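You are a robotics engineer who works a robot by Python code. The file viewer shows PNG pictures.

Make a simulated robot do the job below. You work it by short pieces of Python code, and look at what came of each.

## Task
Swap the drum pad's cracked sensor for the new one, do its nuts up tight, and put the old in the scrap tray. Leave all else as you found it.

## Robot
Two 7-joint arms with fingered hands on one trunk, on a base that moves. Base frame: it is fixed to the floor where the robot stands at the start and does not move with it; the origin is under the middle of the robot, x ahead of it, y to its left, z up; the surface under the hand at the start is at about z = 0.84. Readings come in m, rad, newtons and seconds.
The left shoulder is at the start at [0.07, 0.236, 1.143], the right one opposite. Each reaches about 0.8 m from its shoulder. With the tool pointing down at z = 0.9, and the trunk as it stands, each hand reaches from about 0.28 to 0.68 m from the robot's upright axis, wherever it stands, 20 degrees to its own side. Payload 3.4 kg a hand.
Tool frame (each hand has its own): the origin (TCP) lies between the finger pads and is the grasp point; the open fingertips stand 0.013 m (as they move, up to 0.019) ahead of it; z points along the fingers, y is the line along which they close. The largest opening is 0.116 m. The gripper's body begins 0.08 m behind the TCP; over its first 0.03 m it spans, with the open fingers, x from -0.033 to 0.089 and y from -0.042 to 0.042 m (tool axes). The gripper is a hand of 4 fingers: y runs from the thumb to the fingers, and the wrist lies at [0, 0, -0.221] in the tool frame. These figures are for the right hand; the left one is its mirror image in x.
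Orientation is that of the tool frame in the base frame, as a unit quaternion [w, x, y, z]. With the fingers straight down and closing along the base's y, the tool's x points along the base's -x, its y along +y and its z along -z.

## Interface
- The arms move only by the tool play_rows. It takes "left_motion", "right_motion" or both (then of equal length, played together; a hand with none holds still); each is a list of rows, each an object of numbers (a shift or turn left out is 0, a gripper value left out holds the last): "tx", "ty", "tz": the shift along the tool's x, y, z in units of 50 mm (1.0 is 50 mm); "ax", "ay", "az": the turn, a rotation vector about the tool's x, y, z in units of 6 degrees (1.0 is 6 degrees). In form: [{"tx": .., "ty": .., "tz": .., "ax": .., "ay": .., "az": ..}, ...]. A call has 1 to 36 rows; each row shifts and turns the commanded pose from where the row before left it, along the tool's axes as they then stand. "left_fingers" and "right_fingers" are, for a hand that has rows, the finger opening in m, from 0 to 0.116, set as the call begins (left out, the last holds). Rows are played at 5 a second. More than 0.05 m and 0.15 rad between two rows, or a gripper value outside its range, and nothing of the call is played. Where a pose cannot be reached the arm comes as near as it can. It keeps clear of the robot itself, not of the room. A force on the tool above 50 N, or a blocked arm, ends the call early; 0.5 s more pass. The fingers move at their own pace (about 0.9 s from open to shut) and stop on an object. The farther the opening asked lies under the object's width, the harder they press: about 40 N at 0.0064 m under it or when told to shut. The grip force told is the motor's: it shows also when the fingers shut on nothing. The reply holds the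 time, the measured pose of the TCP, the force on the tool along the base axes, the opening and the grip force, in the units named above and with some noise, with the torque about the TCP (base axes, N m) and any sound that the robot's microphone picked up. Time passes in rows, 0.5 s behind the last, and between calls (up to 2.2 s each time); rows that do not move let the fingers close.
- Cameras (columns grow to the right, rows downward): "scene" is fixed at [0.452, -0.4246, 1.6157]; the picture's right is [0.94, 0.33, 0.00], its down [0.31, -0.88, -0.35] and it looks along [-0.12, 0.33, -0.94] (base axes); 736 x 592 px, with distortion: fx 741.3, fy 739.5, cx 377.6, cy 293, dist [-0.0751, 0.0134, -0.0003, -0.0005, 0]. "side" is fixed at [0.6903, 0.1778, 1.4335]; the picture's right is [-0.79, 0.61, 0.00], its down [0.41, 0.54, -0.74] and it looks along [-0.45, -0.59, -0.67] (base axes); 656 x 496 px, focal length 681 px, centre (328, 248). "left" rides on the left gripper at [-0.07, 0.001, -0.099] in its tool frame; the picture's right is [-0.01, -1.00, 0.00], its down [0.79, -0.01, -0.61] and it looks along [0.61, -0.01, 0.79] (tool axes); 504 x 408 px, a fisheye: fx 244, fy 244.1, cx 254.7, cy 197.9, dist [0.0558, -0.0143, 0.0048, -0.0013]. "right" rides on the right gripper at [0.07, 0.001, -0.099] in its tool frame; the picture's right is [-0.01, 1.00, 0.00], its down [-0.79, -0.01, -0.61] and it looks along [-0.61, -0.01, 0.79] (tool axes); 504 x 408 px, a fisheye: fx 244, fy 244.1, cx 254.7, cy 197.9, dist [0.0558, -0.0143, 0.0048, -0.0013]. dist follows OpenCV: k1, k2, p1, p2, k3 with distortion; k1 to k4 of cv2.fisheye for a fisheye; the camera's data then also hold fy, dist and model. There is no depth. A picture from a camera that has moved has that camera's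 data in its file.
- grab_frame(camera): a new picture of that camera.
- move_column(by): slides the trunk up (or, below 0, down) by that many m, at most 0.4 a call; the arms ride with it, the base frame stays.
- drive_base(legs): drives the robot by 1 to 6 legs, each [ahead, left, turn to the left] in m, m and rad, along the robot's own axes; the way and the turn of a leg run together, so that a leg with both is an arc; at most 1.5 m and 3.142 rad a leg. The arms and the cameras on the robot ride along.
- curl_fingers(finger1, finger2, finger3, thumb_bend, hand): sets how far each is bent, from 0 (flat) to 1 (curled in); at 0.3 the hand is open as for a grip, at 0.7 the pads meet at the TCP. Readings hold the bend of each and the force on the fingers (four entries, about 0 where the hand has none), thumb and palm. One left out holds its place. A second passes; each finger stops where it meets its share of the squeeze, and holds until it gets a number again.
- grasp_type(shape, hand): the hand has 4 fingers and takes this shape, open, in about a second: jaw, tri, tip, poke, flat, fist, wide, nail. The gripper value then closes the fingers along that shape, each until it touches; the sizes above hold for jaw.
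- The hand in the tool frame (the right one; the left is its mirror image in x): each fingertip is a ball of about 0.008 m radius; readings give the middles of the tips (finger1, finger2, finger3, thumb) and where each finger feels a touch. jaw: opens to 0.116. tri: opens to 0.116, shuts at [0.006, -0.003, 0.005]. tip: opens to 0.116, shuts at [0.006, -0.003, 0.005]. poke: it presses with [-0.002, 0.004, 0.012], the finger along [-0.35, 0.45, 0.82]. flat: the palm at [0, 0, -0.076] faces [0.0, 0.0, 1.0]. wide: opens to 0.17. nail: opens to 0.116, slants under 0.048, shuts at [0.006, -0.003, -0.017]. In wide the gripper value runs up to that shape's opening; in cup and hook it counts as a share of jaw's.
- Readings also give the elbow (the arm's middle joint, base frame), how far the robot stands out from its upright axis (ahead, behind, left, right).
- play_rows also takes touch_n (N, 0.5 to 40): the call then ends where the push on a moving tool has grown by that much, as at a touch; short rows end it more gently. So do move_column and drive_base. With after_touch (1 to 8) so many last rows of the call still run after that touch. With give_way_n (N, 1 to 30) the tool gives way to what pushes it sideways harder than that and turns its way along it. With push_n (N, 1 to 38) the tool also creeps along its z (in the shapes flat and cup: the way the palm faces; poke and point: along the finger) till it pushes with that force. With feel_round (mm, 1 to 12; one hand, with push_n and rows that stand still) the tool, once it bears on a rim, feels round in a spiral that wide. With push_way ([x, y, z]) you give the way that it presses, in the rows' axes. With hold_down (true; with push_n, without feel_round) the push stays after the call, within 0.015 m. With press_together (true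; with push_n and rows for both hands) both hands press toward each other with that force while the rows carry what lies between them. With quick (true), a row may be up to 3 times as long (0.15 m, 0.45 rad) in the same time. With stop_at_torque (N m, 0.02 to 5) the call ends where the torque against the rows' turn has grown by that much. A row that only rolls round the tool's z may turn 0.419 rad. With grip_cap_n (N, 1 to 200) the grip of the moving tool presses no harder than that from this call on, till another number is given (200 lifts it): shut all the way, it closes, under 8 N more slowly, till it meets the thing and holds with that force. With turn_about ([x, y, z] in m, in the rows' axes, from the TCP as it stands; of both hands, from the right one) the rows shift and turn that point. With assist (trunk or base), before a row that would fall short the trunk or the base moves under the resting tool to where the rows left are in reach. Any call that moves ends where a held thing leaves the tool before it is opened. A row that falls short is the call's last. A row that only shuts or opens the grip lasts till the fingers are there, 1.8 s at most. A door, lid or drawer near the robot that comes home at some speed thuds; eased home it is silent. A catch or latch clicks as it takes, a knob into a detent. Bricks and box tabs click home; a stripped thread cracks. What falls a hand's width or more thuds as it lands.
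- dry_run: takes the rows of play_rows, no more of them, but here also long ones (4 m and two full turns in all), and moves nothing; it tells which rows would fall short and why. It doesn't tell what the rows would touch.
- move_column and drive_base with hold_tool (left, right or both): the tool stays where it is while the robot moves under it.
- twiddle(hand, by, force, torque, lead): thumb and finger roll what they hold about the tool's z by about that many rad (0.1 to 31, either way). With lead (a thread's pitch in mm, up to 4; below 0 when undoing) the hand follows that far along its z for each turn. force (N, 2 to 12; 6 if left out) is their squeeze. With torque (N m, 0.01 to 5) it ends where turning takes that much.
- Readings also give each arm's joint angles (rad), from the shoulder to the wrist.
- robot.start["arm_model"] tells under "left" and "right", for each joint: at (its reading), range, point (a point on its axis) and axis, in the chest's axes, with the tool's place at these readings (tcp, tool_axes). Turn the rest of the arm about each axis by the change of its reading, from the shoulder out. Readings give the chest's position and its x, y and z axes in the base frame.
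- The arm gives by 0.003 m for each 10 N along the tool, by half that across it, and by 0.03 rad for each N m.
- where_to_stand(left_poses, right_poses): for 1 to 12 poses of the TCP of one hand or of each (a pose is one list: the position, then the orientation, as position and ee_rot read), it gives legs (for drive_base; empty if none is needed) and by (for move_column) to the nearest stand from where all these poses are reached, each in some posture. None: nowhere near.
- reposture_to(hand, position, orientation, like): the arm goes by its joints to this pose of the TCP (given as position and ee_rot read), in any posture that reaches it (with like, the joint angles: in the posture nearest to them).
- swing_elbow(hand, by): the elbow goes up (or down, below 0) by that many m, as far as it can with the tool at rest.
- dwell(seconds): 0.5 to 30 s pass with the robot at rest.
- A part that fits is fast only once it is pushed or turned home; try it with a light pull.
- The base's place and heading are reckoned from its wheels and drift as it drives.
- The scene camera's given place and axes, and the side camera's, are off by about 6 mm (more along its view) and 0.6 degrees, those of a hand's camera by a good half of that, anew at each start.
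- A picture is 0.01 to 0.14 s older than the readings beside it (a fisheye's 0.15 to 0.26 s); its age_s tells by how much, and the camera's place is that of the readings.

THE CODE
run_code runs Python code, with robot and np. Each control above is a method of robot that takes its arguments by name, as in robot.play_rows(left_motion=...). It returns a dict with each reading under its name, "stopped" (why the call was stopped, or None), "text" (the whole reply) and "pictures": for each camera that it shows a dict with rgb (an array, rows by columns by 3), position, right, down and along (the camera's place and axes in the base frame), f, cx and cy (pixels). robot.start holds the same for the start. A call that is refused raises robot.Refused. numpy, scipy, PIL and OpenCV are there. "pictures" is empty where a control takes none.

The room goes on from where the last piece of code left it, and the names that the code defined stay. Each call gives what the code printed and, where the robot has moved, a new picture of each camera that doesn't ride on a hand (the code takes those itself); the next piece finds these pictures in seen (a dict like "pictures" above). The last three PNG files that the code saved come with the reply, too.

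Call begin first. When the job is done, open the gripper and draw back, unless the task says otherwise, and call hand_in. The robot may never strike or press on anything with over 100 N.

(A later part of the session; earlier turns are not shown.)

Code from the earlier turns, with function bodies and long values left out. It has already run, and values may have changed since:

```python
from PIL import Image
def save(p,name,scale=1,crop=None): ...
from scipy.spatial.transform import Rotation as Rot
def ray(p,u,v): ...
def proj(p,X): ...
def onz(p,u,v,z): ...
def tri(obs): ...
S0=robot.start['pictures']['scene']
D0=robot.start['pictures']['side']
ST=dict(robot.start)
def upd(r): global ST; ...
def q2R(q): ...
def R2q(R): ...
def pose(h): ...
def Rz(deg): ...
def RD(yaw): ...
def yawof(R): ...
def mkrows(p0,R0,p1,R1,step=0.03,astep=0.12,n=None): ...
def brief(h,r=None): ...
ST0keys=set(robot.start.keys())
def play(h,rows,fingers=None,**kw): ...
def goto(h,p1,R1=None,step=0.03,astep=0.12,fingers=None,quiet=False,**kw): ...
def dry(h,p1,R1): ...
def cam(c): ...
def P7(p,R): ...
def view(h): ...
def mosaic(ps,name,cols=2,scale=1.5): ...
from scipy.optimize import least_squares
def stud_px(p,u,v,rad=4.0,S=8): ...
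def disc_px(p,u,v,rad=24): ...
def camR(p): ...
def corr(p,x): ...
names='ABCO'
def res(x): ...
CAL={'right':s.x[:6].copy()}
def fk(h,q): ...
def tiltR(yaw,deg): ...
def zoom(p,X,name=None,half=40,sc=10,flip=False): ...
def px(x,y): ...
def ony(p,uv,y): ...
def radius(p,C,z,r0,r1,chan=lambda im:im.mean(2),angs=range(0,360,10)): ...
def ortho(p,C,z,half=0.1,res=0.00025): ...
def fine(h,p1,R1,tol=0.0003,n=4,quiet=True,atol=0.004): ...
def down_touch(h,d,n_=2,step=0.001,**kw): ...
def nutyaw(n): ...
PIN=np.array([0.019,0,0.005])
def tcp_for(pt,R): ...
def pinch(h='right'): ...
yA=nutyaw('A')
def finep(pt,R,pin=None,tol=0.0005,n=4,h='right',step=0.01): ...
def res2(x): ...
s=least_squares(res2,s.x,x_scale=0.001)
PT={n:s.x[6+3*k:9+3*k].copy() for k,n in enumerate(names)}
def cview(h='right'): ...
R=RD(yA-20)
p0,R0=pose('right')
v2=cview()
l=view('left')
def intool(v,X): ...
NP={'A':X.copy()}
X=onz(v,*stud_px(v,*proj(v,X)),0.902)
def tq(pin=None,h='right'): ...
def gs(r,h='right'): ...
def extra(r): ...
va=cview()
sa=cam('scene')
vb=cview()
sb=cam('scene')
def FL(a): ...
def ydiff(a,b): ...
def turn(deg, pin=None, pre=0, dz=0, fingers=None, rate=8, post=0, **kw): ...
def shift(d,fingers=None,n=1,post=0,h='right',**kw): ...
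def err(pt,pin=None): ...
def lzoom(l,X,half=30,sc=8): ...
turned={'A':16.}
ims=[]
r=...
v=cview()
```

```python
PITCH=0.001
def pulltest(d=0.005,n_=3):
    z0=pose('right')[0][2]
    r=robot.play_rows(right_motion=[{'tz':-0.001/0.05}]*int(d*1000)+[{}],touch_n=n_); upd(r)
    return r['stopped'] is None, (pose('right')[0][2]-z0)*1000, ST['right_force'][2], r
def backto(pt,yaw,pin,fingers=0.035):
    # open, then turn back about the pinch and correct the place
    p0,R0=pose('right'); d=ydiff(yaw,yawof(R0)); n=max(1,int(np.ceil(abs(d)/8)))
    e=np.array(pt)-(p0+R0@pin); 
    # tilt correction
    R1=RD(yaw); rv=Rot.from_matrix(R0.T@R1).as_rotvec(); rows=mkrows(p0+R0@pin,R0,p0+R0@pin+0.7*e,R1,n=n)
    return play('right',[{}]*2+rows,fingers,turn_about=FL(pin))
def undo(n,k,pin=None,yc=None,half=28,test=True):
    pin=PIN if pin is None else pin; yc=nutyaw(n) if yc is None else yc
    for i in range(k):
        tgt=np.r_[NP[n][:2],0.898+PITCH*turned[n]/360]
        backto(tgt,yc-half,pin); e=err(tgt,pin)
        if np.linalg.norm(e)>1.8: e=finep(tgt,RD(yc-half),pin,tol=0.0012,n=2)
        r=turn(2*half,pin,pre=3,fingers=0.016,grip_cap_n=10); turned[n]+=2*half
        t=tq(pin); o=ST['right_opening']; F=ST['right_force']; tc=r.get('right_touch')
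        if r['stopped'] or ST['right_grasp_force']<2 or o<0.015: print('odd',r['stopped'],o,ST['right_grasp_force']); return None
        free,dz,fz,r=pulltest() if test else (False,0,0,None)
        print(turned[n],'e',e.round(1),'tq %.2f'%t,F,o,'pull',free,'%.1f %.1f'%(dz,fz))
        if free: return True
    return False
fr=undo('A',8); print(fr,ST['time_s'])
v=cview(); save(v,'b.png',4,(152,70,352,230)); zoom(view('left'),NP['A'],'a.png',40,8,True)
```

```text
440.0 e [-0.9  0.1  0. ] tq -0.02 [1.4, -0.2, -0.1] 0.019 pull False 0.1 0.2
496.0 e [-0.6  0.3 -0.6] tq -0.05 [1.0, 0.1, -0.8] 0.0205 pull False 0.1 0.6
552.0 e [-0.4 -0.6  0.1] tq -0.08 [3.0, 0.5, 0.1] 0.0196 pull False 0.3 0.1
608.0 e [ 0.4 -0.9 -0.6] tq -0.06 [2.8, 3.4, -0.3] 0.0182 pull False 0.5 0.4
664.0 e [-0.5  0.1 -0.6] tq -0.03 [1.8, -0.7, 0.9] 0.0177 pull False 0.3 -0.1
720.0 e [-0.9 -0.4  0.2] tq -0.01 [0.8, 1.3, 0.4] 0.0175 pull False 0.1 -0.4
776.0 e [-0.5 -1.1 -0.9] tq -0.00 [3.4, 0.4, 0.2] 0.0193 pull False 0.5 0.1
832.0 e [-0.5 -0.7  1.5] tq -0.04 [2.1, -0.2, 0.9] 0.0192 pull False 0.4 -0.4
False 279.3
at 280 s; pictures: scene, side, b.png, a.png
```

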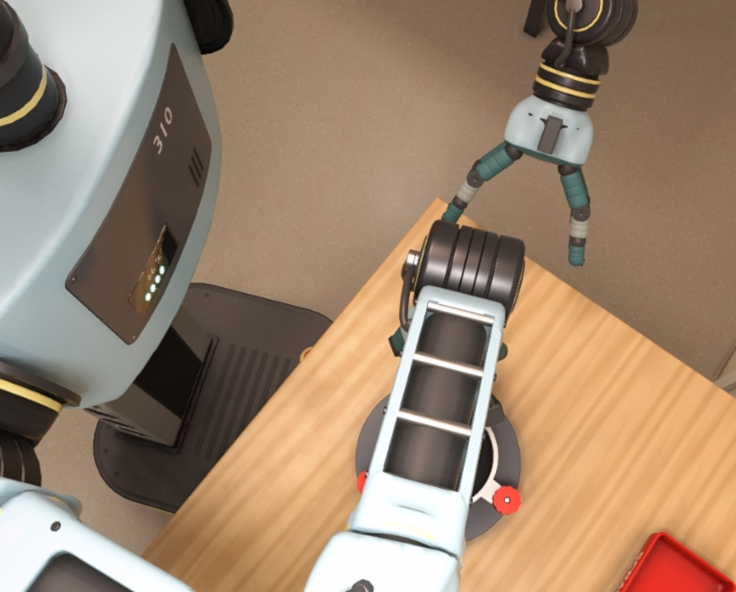

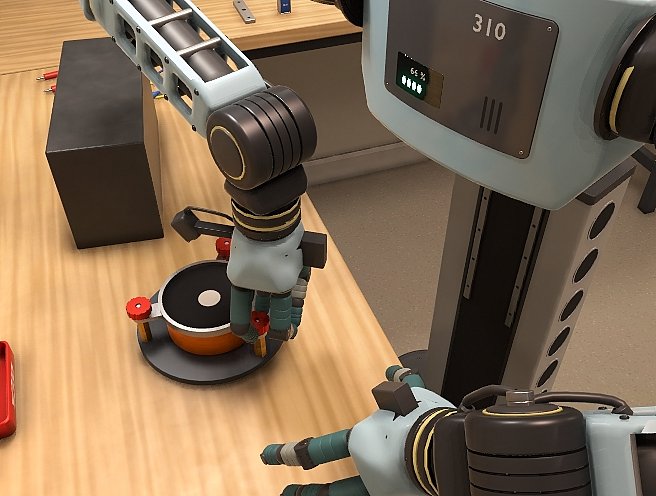

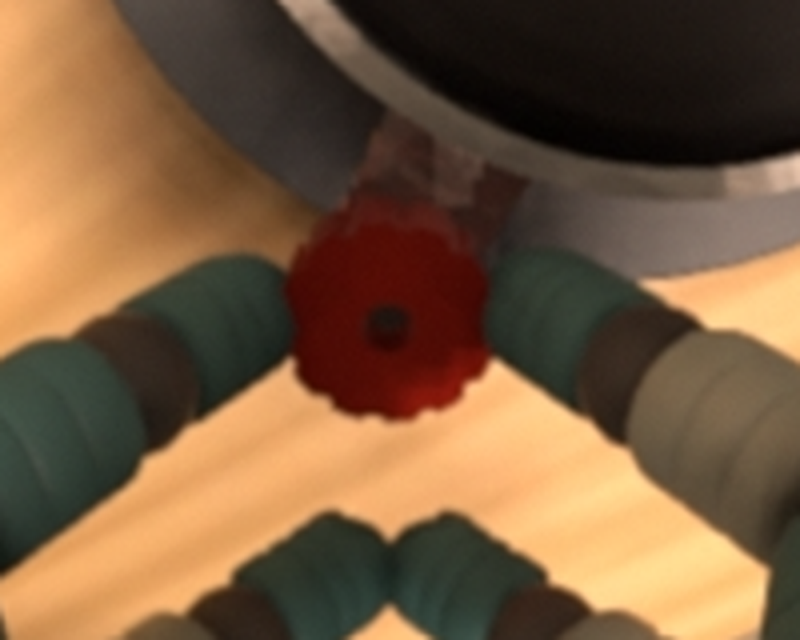

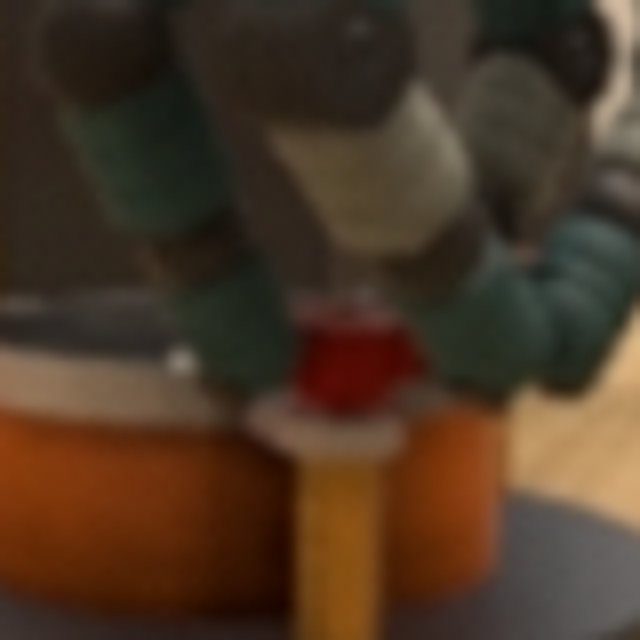

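```python
def lookA():
    tgt=np.r_[NP['A'][:2],0.898+PITCH*turned['A']/360]
    backto(tgt,yA-28,PIN)
    l=view('left'); s_=cam('side')
    return np.hstack([lzoom(l,NP['A']),np.array(Image.fromarray(s_['rgb']).crop((227,292,287,352)).resize((480,480),Image.BICUBIC))])
im1=lookA()
fr=undo('A',7); print(fr,ST['time_s'])
if fr is False:
    im2=lookA()
    Image.fromarray(np.vstack([np.hstack([ims[0],np.array(Image.fromarray(D0['rgb']).crop((227,292,287,352)).resize((480,480),Image.BICUBIC))]),im1,im2])).save('a.png')
v=cview(); save(v,'b.png',4,(152,70,352,230))
```

```text
888.0 e [-0.3 -0.4  0.7] tq -0.01 [1.4, -0.6, 0.7] 0.0181 pull False 0.4 -0.8
944.0 e [0.8 0.3 0.8] tq -0.05 [2.4, -0.5, -0.7] 0.0184 pull False 0.1 0.3
1000.0 e [-0.2  0.2  0.7] tq -0.04 [2.1, 1.0, 0.1] 0.0185 pull False 0.1 -1.2
1056.0 e [ 1.3 -0.3 -0.7] tq -0.01 [-1.8, 0.7, 0.6] 0.0184 pull False 0.2 0.0
1112.0 e [ 0.8 -0.8  1. ] tq -0.04 [2.4, 0.1, 1.2] 0.0185 pull False 2.0 0.6
1168.0 e [ 0.4  0.1 -0.2] tq -0.01 [1.3, 0.5, -0.1] 0.0192 pull True 5.4 -0.7
True 327.6
at 328 s; pictures: scene, side, b.png
```

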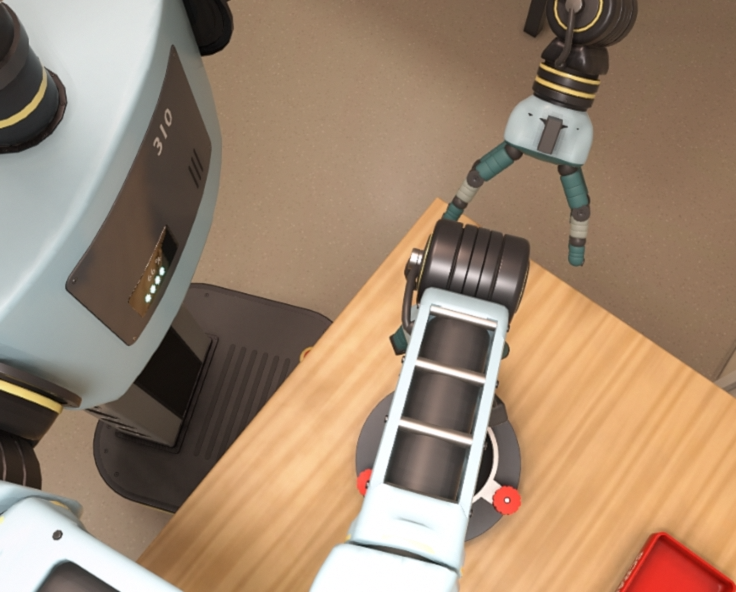

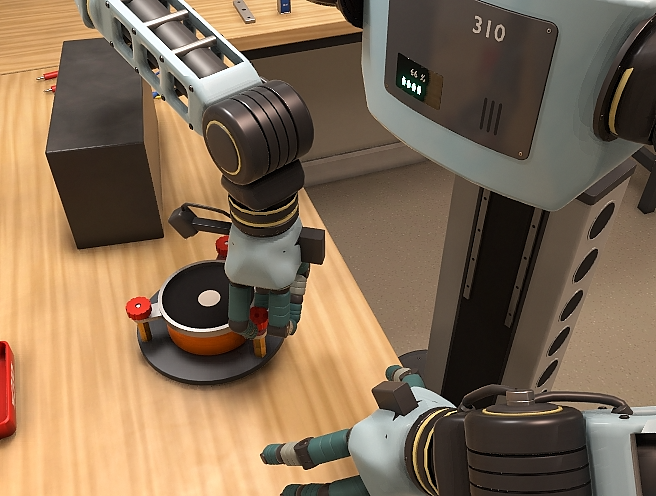

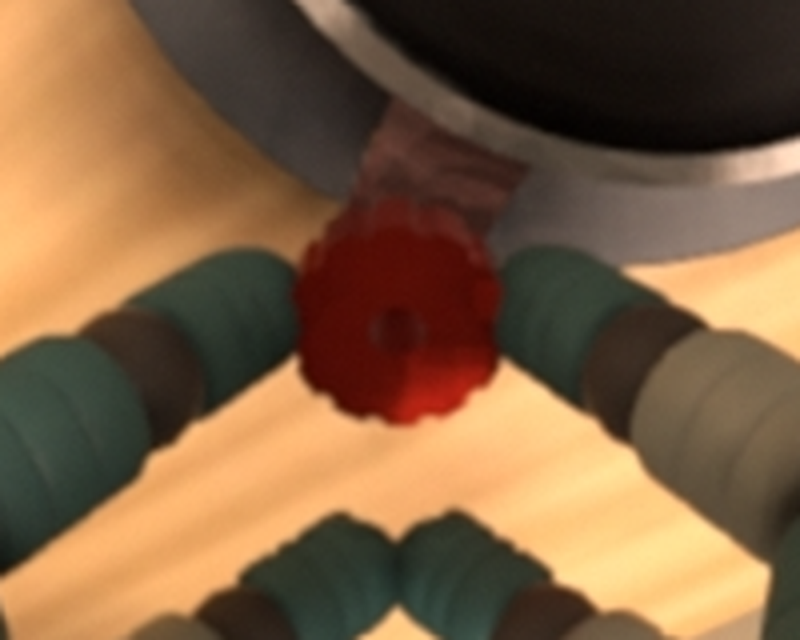

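```python
print(pinch())
r=shift([0,0,0.012],n=8,touch_n=4); brief('right'); gs(r)
r=shift([0,0,0.012],n=3); brief('right'); gs(r)
v=cview(); save(v,'b.png',4,(152,70,352,230)); zoom(view('left'),NP['A']+[0,0,0.012],'a.png',40,10,True)
```

```text
[ 0.4663 -0.2294  0.9063]
right t 330.1 p [ 0.4552 -0.2152  0.9226] yaw 129.6 z [-0.0018  0.0009 -1.    ] F [-0.6, -0.3, -0.2] T [0.0, 0.0, 0.01] open 0.0187 grip 10.3 stop None
  tips [[0.0191, 0.0176, 0.005], [-0.0195, 0.0073, 0.0007], [-0.0184, -0.0056, 0.0001], [0.0176, -0.0167, 0.0035]] touch [[0.0188, 0.0124, 0.0047], None, None, [0.018, -0.0124, 0.0041]] ff [9.3, 0.0, 0.0, 0.1, 9.3, 0.0]
right t 331.2 p [ 0.4534 -0.2148  0.9349] yaw 129.6 z [-0.0018  0.0009 -1.    ] F [-0.6, 0.6, 0.4] T [0.0, 0.03, -0.04] open 0.0187 grip 10.2 stop None
  tips [[0.0191, 0.0176, 0.005], [-0.0195, 0.0073, 0.0007], [-0.0184, -0.0056, 0.0001], [0.0189, -0.018, 0.0046]] touch [[0.0175, 0.0126, 0.0058], None, None, [0.0189, -0.0114, 0.0043]] ff [9.3, 0.0, 0.0, 0.0, 9.3, 0.0]
at 332 s; pictures: scene, side, b.png, a.png
```

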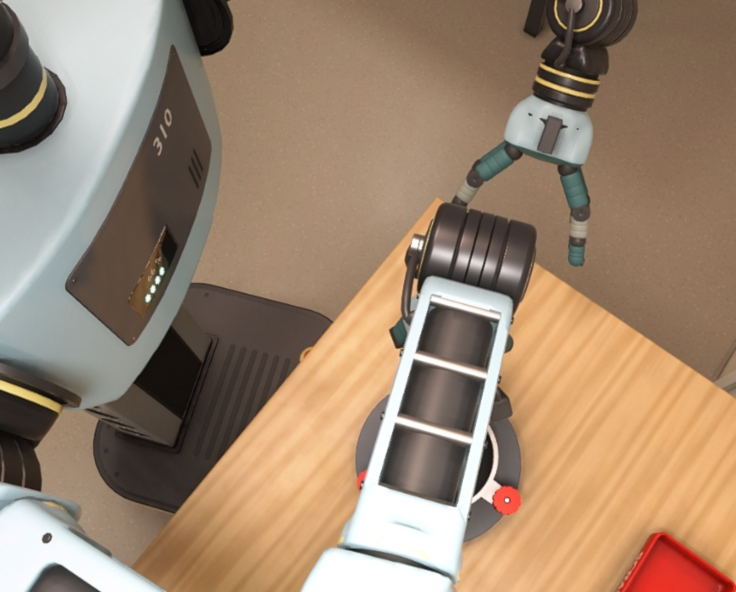

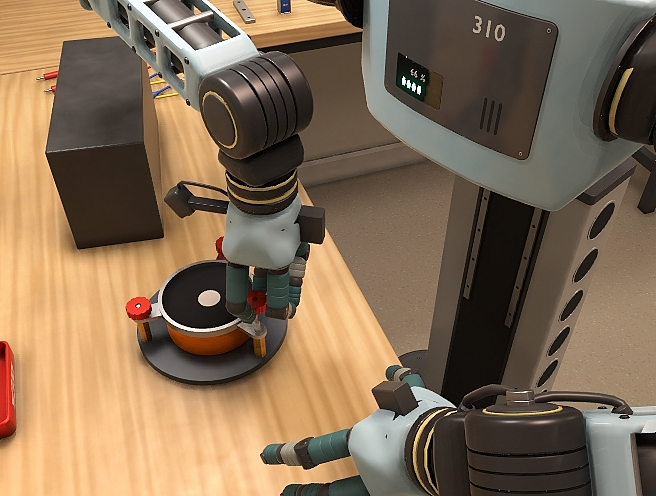

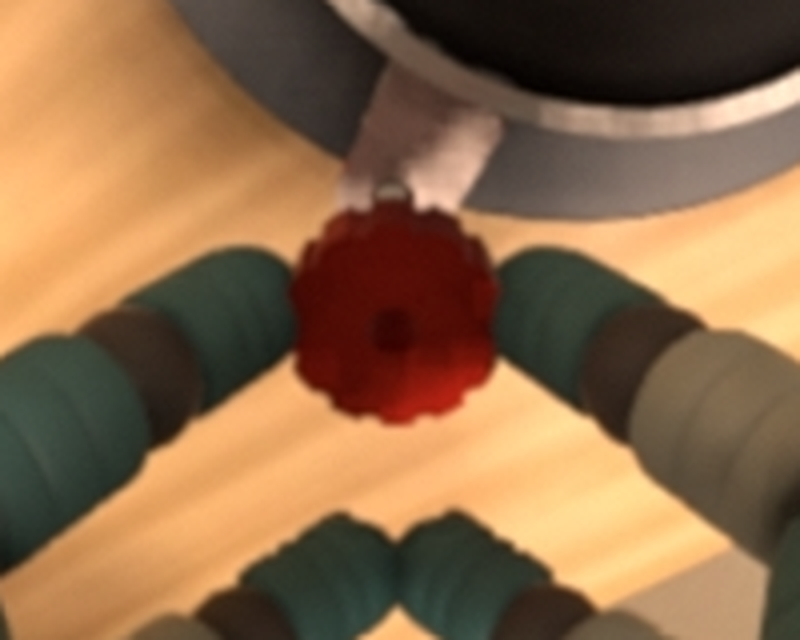

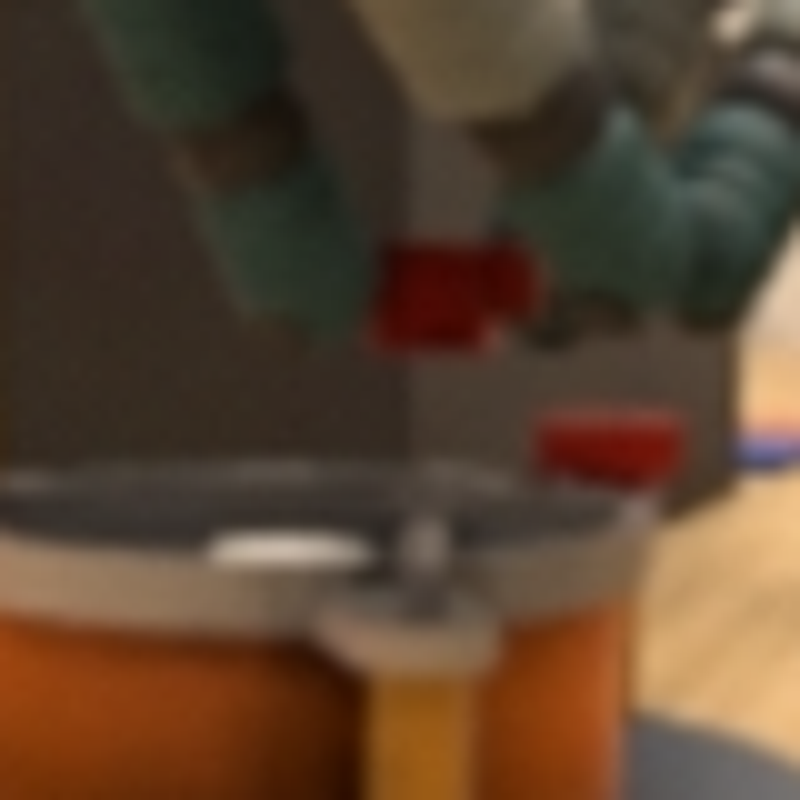

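```python
PARK={}
def park(n,xy,yaw,pin=None,ztravel=0.94):
    pin=PIN if pin is None else pin
    p0,R0=pose('right'); c=p0+R0@pin
    goto('right',p0+[0,0,ztravel-c[2]],R0,step=0.01,quiet=True)
    R=RD(yaw)
    goto('right',np.r_[xy,ztravel]-R@pin,R,step=0.02,astep=0.1,quiet=True)
    goto('right',np.r_[xy,0.862]-R@pin,R,step=0.015,quiet=True)
    finep(np.r_[xy,0.857],R,pin,tol=0.001,n=2)
    r=down_touch('right',0.014,1.5,step=0.001); p0,R0=pose('right'); print('down',p0+R0@pin,r['stopped'] is not None,ST['right_force'],r.get('right_touch'))
    return cview()
v=park('A',[0.61,-0.21],130)
save(v,'b.png',4,(152,70,352,230))
```

```text
>> stopped in row 12 (right hand): the force on the tool changed by as much as was asked; the commanded pose now lies on the row's line, as far along as the tool got
down [ 0.6105 -0.2085  0.8494] True [0.7, 0.5, 1.0] [[0.0191, 0.013, 0.0058], None, None, [0.0184, -0.0134, 0.0042]]
at 341 s; pictures: scene, side, b.png
```

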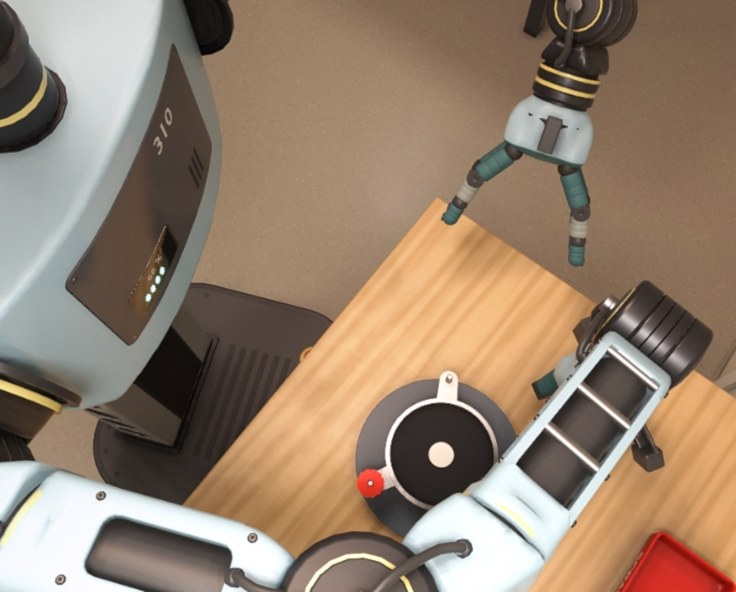

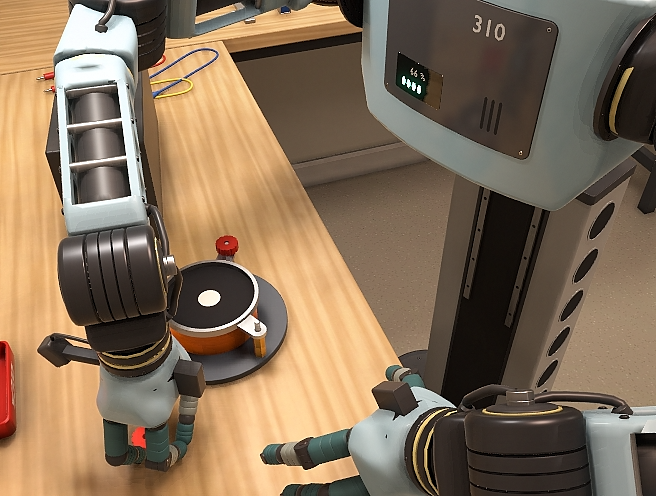

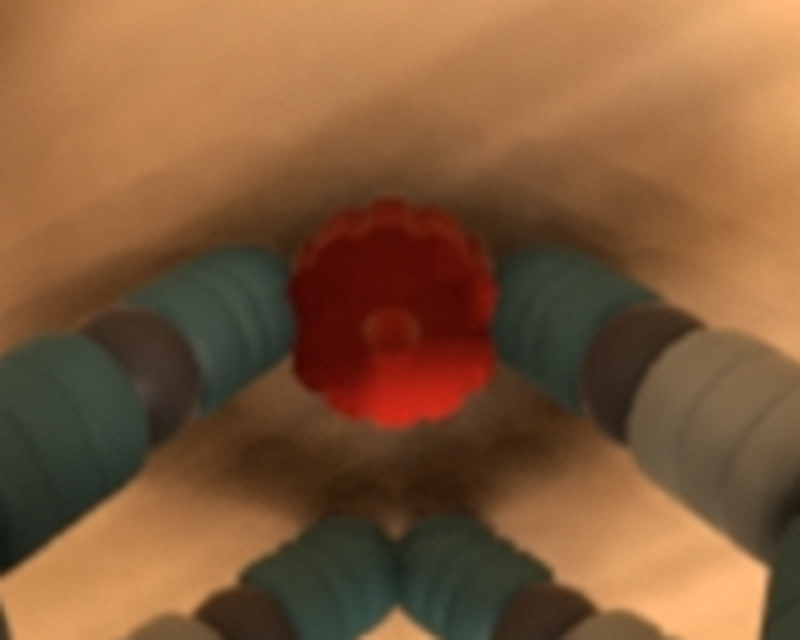

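```python
def release(n,pin=None):
    pin=PIN if pin is None else pin
    p0,R0=pose('right'); PARK[n]=dict(c=p0+R0@pin,yaw=yawof(R0)%360,pin=pin)
    play('right',[{}]*3,fingers=0.038)
    v=cview(); PARK[n]['v']=v
    shift([0,0,0.03],n=4); 
    p0,R0=pose('right'); goto('right',np.r_[p0[:2],0.95],R0,step=0.02,quiet=True)
    return v
v0=release('A')
def yawto(pt,yaw,pin,step=0.02):
    # turn by increasing/decreasing yaw inside the wrist's range (-10..330)
    p0,R0=pose('right'); y0=(yawof(R0)+20)%360-20
    k=int(np.ceil(abs(yaw-y0)/120)) or 1; c0=p0+R0@pin
    for i in range(1,k+1):
        R=RD(y0+(yaw-y0)*i/k); goto('right',c0+(np.array(pt)-c0)*i/k-R@pin,R,step=step,astep=0.13,quiet=True)
def approach(n,pin,yc,ztop=0.902):
    P=NP.get(n,PT[n])
    yawto(np.r_[P[:2],0.95],yc,pin)
    finep(np.r_[P[:2],0.918],RD(yc),pin,tol=0.001,n=2)
    v=cview(); X=onz(v,*stud_px(v,*proj(v,np.r_[P[:2],ztop])),ztop); print('stud',X,(X-PT[n])*1000,ST['right_joint angles'],ST['right_elbow'])
    return v,X
yC=nutyaw('C')
v,X=approach('C',PIN,yC)
mosaic([v0,v],'a.png')
```

```text
stud [ 0.4272 -0.3508  0.902 ] [0.3286 0.4076 0.0326] [1.787, 0.97, -1.775, 2.447, -1.518, 1.457, -0.75] [0.3717, -0.6677, 1.1767]
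at 352 s; pictures: scene, side, a.png
```

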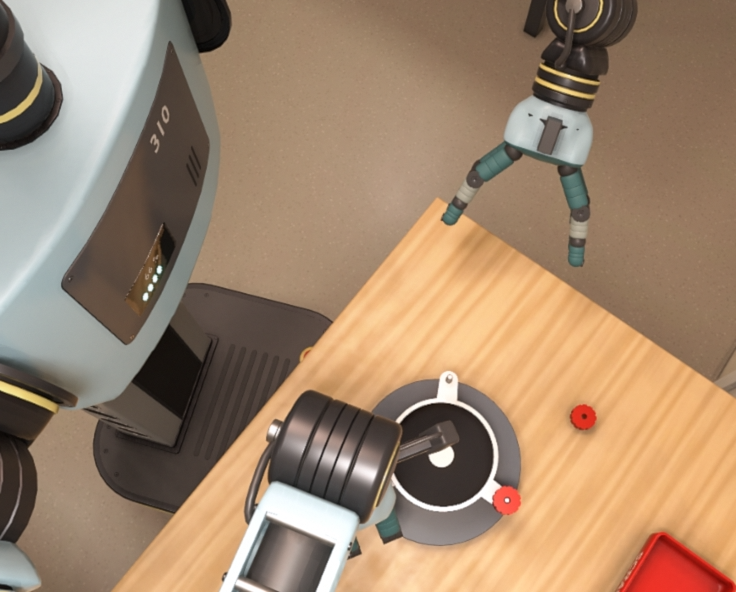

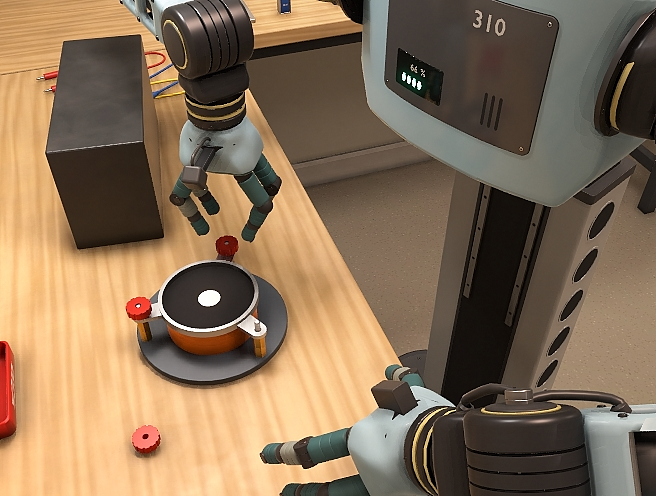

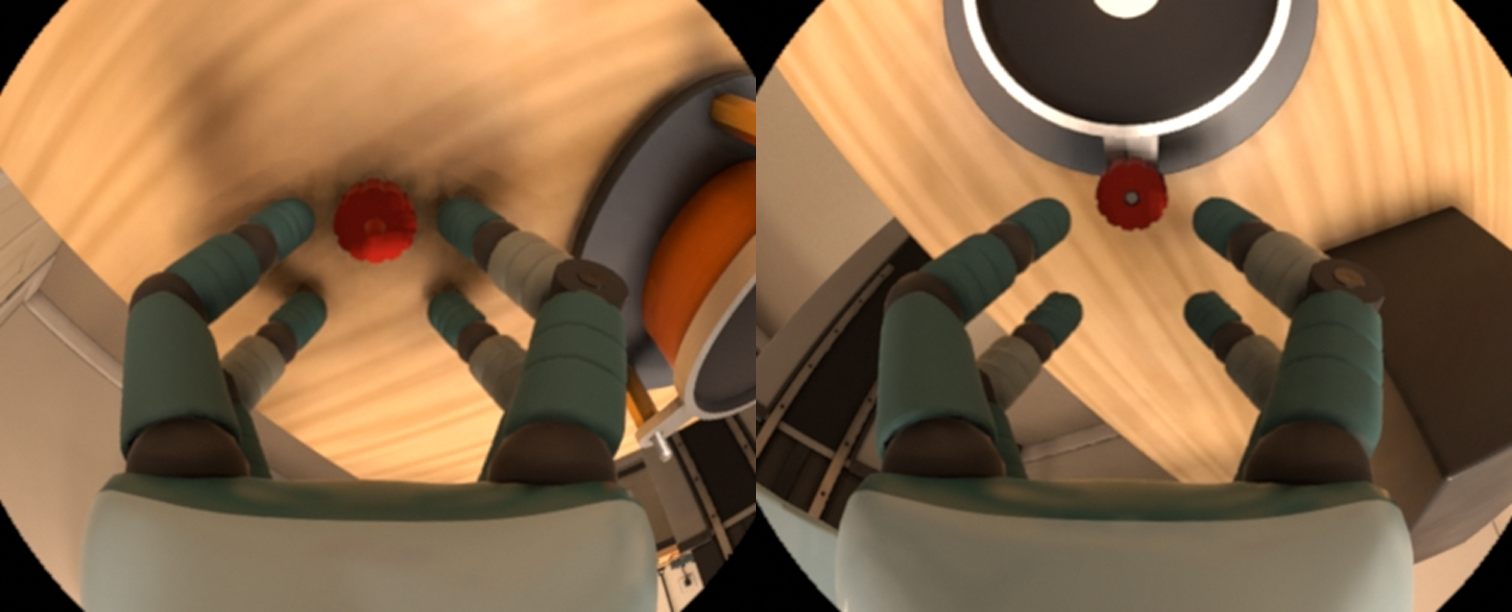

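```python
NP['C']=X.copy(); turned['C']=0.
for dy in (-28,28): dry('right',tcp_for(np.r_[X[:2],0.898],RD(yC+dy)),RD(yC+dy))
def seat(n,pin,yaw,z=0.898):
    R=RD(yaw); finep(np.r_[NP[n][:2],0.915],R,pin,tol=0.001,n=2)
    p0,R0=pose('right'); r=play('right',mkrows(p0,R0,np.r_[NP[n][:2],z]-R@pin,R,0.003),touch_n=3)
    return finep(np.r_[NP[n][:2],z],R,pin,tol=0.0008,n=3)
def tqm(pin,k=4):
    a=[tq(pin)]
    for i in range(k-1): upd(robot.dwell(seconds=0.5)); a.append(tq(pin))
    return np.mean(a)
print(seat('C',PIN,yC-24))
r=play('right',[{}]*6,fingers=0.014,grip_cap_n=25); brief('right'); gs(r); print('tq0 %.3f'%tqm(PIN))
for i in range(10):
    r=turn(1.5 if i<6 else 4); turned['C']+=1.5 if i<6 else 4; print(i,'yaw %.1f tq %.3f'%(yawof(pose('right')[1]),tqm(PIN)),ST['right_force'],ST['right_grasp_force'])
```

```text
every row is in reach
right fingertips at the last pose, as now bent (base frame): [[0.434, -0.376, 0.898], [0.398, -0.385, 0.899], [0.384, -0.333, 0.898], [0.421, -0.323, 0.898]]
every row is in reach
right fingertips at the last pose, as now bent (base frame): [[0.453, -0.359, 0.898], [0.44, -0.395, 0.899], [0.39, -0.376, 0.898], [0.403, -0.341, 0.898]]
[-1.1269  1.832  -1.1195]
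right t 360.3 p [ 0.4078 -0.3561  0.9007] yaw -162.1 z [-0.0088  0.0047 -1.    ] F [-3.0, -0.8, -0.2] T [-0.05, 0.04, -0.02] open 0.0194 grip 25.2 stop None
  tips [[0.0182, 0.0183, 0.0037], [-0.0185, 0.0059, 0.0002], [-0.0185, -0.0048, 0.0004], [0.0178, -0.0152, 0.0028]] touch [[0.0205, 0.0146, 0.004], None, None, [0.0199, -0.0123, 0.003]] ff [22.7, 0.0, 0.0, 0.0, 22.8, 0.0]
tq0 -0.019
0 yaw -160.4 tq -0.014 [-3.1, -1.5, -0.2] 25.2
1 yaw -159.0 tq -0.051 [-3.2, -1.1, 0.6] 25.0
2 yaw -157.6 tq -0.032 [-3.0, -1.6, 0.0] 25.0
3 yaw -156.2 tq -0.030 [-2.6, -1.3, 0.2] 25.0
4 yaw -154.7 tq -0.052 [-2.0, -1.2, 0.7] 24.8
5 yaw -153.3 tq -0.011 [-2.3, -2.4, 1.0] 25.3
6 yaw -149.0 tq -0.045 [-3.8, -2.6, -0.4] 25.0
7 yaw -145.2 tq -0.038 [-1.5, -3.2, 0.0] 25.2
8 yaw -141.3 tq -0.021 [-0.6, -3.5, 0.1] 24.9
9 yaw -137.3 tq -0.036 [-2.6, -4.2, -0.3] 25.7
at 384 s; pictures: scene, side
```

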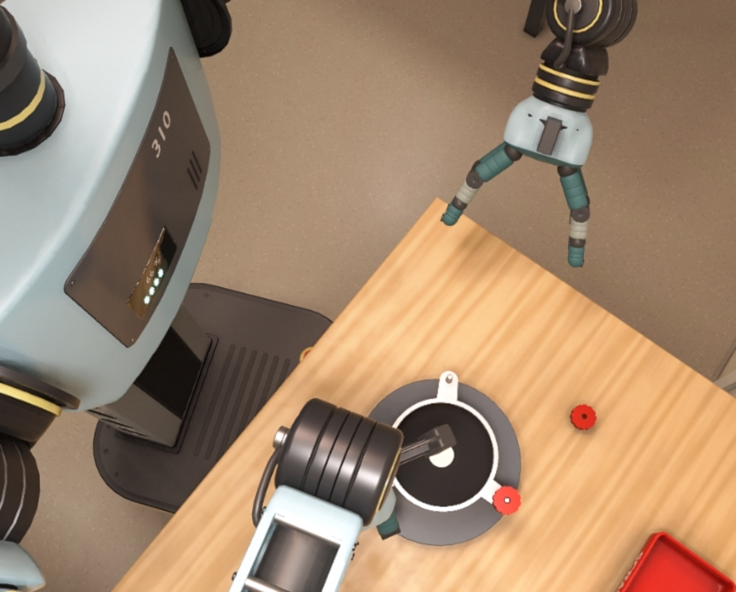

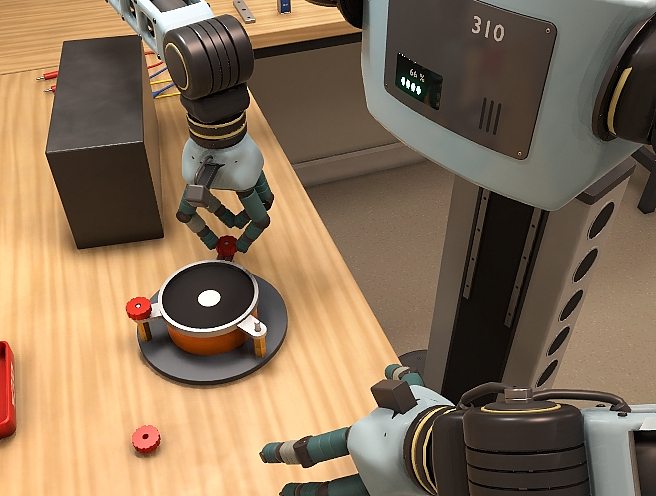

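```python
turn(25); turned['C']+=25
fr=undo('C',10,test=False)
if fr is False: fr=undo('C',14)
print(fr,ST['time_s'],turned)
v=cview(); save(v,'b.png',4,(152,70,352,230))
```

```text
106.0 e [-0.9  0.1  1.4] tq -0.00 [-0.8, -1.5, 0.1] 0.0194 pull False 0.0 0.0
162.0 e [-0.7  0.7  0.8] tq -0.03 [-2.2, -1.2, -1.3] 0.0189 pull False 0.0 0.0
218.0 e [-0.4  0.1  0.5] tq -0.05 [-0.6, -0.2, -1.1] 0.0194 pull False 0.0 0.0
274.0 e [-1.1 -0.   0.6] tq -0.00 [-1.0, -0.8, 0.9] 0.0203 pull False 0.0 0.0
330.0 e [ 0.2  0.8 -0.3] tq -0.00 [0.0, -1.2, -0.2] 0.0186 pull False 0.0 0.0
386.0 e [-0.1 -0.4  0.7] tq -0.01 [-0.5, 2.0, -0.5] 0.018 pull False 0.0 0.0
442.0 e [ 0.5 -0.6 -1. ] tq -0.02 [-0.8, 0.5, 0.2] 0.0202 pull False 0.0 0.0
498.0 e [ 1.4 -0.8  0.4] tq -0.03 [-1.2, 1.0, -0.2] 0.0184 pull False 0.0 0.0
554.0 e [ 0.8 -1.2  0.6] tq -0.05 [0.9, 3.3, 1.8] 0.0191 pull False 0.0 0.0
610.0 e [-0.1 -0.2  0.5] tq -0.05 [-0.2, 1.3, 0.3] 0.0201 pull False 0.0 0.0
666.0 e [-0.6 -0.7  0.6] tq -0.00 [-0.1, -0.2, 0.3] 0.0179 pull False 0.3 1.3
722.0 e [-0.8  0.3 -0.1] tq -0.05 [-0.6, 0.3, 0.2] 0.0181 pull False 0.1 -0.4
778.0 e [ 0.1 -1.2  0.8] tq -0.04 [-1.2, -1.3, 0.2] 0.0196 pull False -0.1 1.1
834.0 e [ 0.2 -0.6  0.8] tq -0.01 [0.1, -1.4, -0.7] 0.0215 pull False -0.1 0.1
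890.0 e [-1.1  0.8  0.4] tq -0.06 [-0.1, 1.6, 0.3] 0.0205 pull False 0.3 0.0
946.0 e [-0.6  0.4 -1.4] tq -0.03 [-2.2, 1.3, 0.3] 0.0188 pull False 0.3 0.7
1002.0 e [-0.3 -0.7  0. ] tq -0.04 [-0.8, 0.3, -0.9] 0.0179 pull False 0.4 -0.6
1058.0 e [-0.3 -1.2  0.9] tq -0.01 [0.0, 0.7, 0.7] 0.0182 pull False -0.5 0.4
1114.0 e [ 0.6 -0.5  0.9] tq -0.05 [-0.2, 1.7, -0.3] 0.0183 pull False 0.2 -0.2
1170.0 e [-1.3 -0.8  0.4] tq -0.01 [0.5, -1.4, -0.3] 0.0192 pull True 4.1 -0.2
True 531.5 {'A': 1168.0, 'C': 1170.0}
at 532 s; pictures: scene, side, b.png
```

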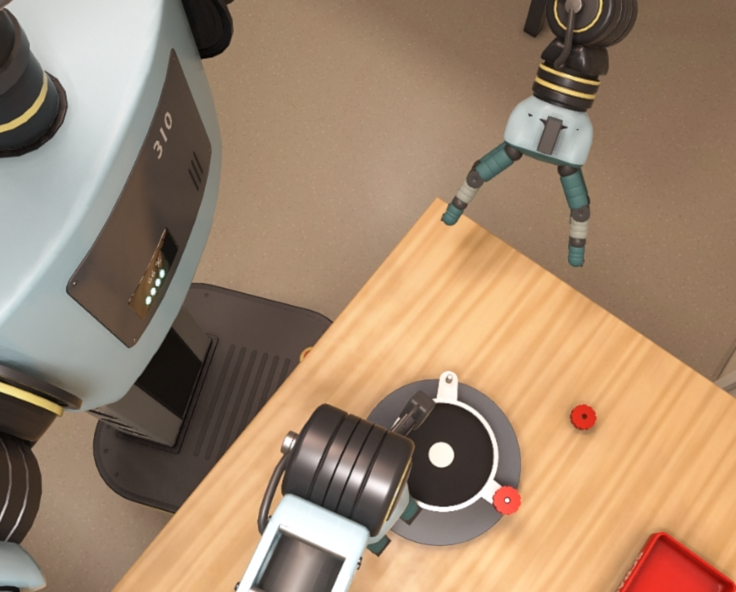

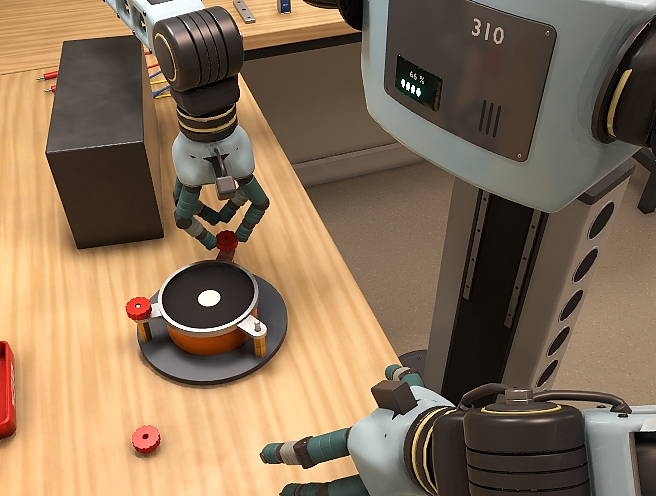

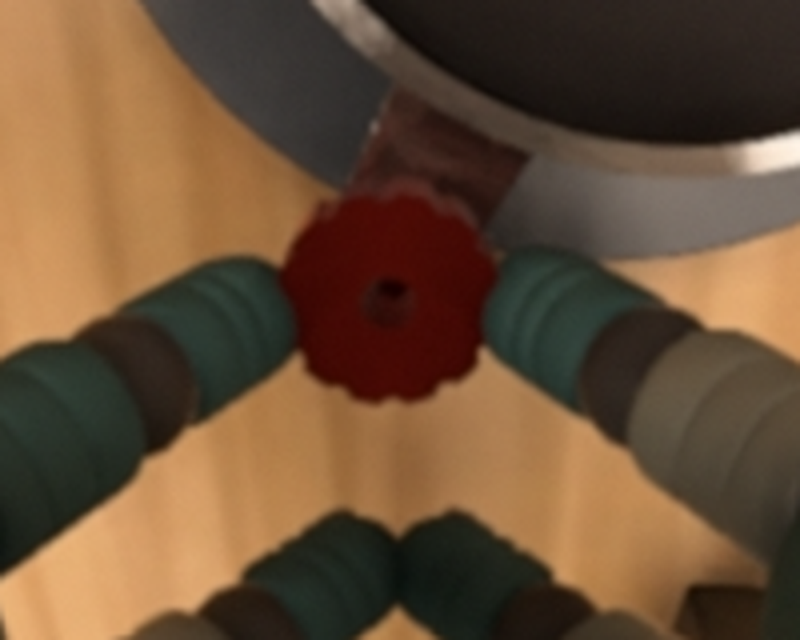

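```python
print(err(np.r_[NP['C'][:2],0.906]))
r=shift([0,0,0.012],n=12,touch_n=4); brief('right'); gs(r)
r=shift([0,0,0.012],n=4); brief('right'); gs(r)
v=cview(); save(v,'b.png',4,(152,70,352,230)); zoom(view('left'),NP['C']+[0,0,0.02],'a.png',30,12,True)
save(cam('side'),'c.png',8,(180,180,280,280))
```

```text
[-0.2749 -0.1116  0.2471]
right t 534.7 p [ 0.4218 -0.3693  0.9222] yaw -109.7 z [-0.0005 -0.0028 -1.    ] F [0.0, 0.4, -0.4] T [0.0, 0.0, 0.0] open 0.0192 grip 10.1 stop None
  tips [[0.0191, 0.0179, 0.0038], [-0.0195, 0.0075, 0.0012], [-0.0193, -0.0058, 0.0006], [0.0178, -0.0181, 0.0042]] touch [[0.0203, 0.0125, 0.0037], None, None, [0.0199, -0.0126, 0.0036]] ff [9.1, 0.1, 0.0, 0.1, 9.1, 0.0]
right t 535.9 p [ 0.4204 -0.3672  0.9351] yaw -109.7 z [ 0.  0. -1.] F [-0.6, -0.2, 0.3] T [0.02, 0.01, 0.0] open 0.0192 grip 9.9 stop None
  tips [[0.0191, 0.0168, 0.0038], [-0.0195, 0.0075, 0.0012], [-0.0193, -0.0058, 0.0006], [0.0192, -0.0177, 0.004]] touch [[0.0205, 0.0128, 0.0041], None, None, [0.0202, -0.0125, 0.0043]] ff [9.1, 0.0, 0.0, 0.0, 9.1, 0.1]
at 537 s; pictures: scene, side, b.png, a.png, c.png
```

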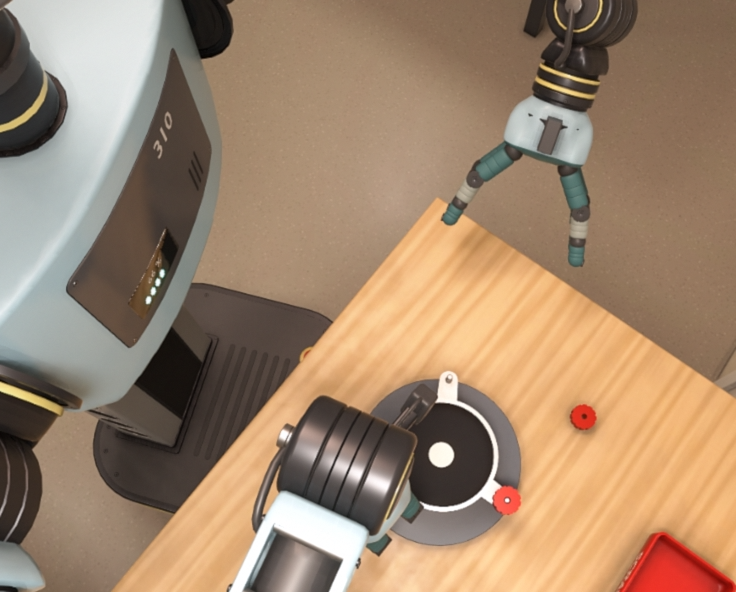

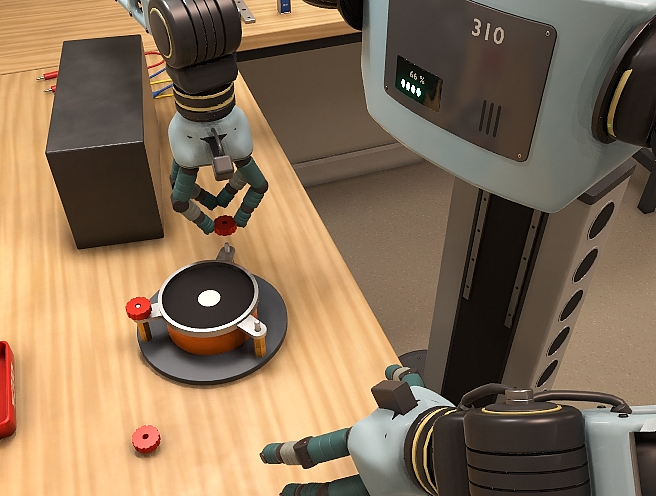

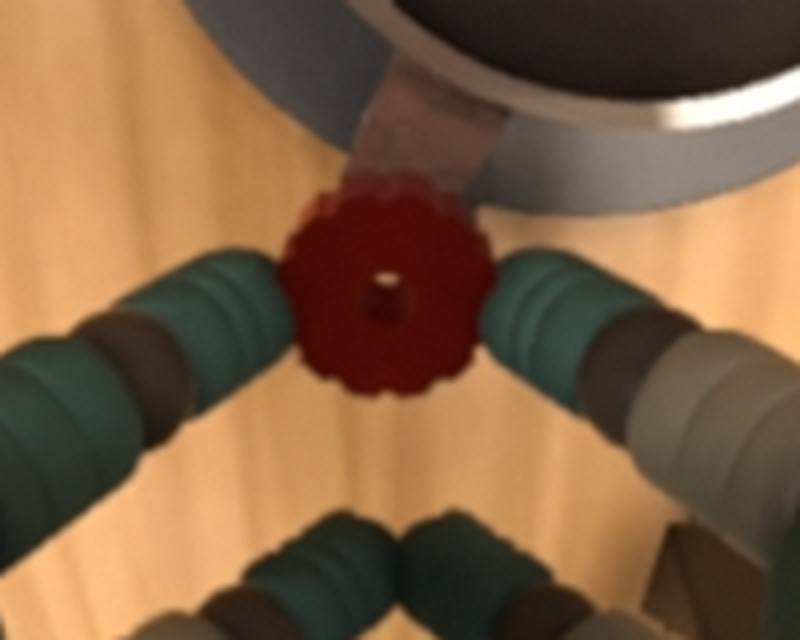

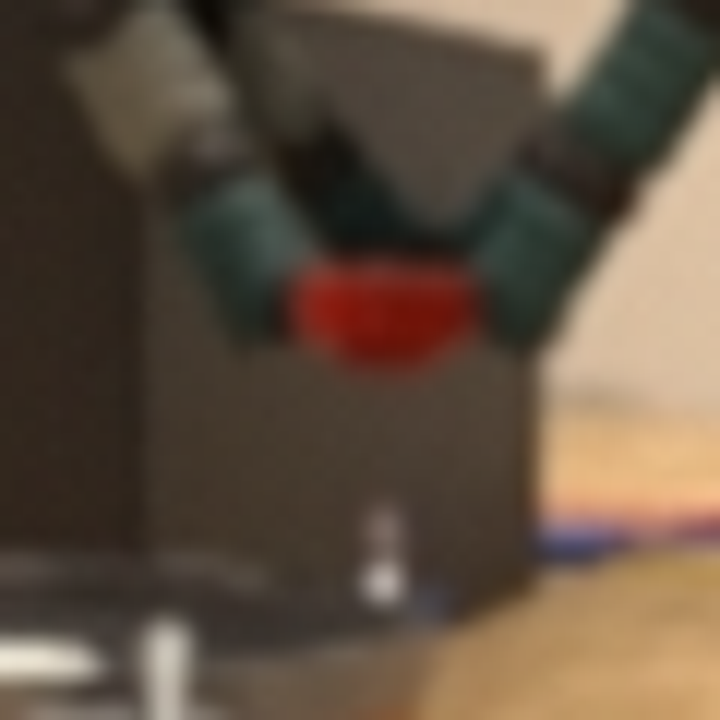

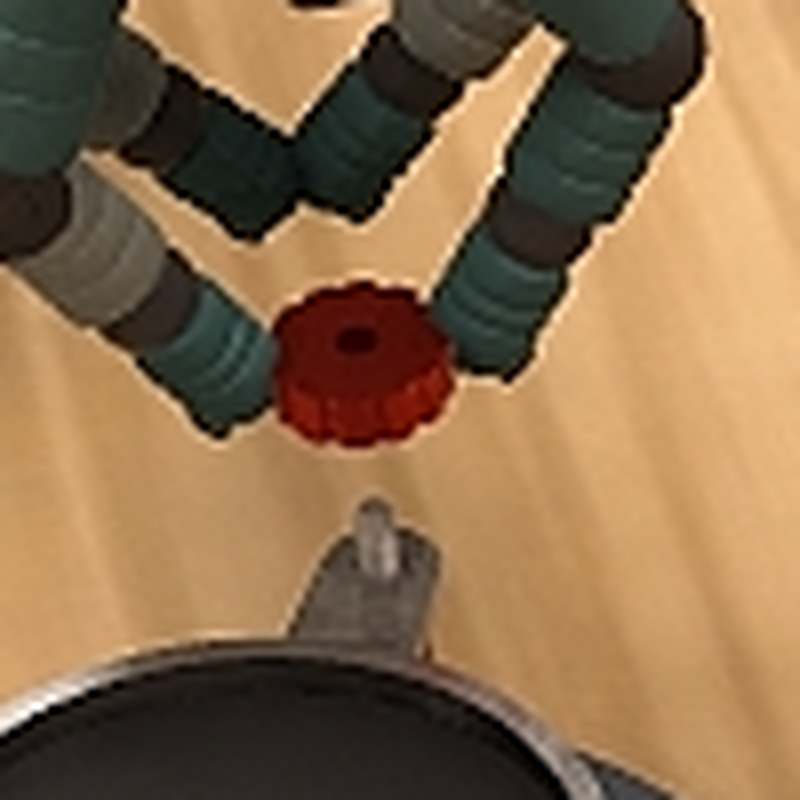

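```python
p0,R0=pose('left'); goto('left',p0+[-0.02,0.06,0.0],R0,step=0.015)
shift([0,0,0.015],n=2)
yawto([0.50,-0.26,0.95],180,PIN)
v=park('C',[0.55,-0.175],130,ztravel=0.95)
v0=release('C')
mosaic([v,v0],'a.png')
```

```text
left t 538.3 p [ 0.4611 -0.0003  0.9198] yaw 90.0 z [ 0.     -0.7081 -0.7061] F [-1.0, -0.2, -0.2] T [0.03, 0.0, 0.0] open 0.1158 grip 0.0 stop None
  >> stopped in row 12 (right hand): the force on the tool changed by as much as was asked; the commanded pose now lies on the row's line, as far along as the tool got
down [ 0.5498 -0.1756  0.8483] True [-0.1, -0.2, -0.2] [[0.0201, 0.0115, 0.004], None, None, [0.0204, -0.0133, 0.0039]]
at 556 s; pictures: scene, side, a.png
```

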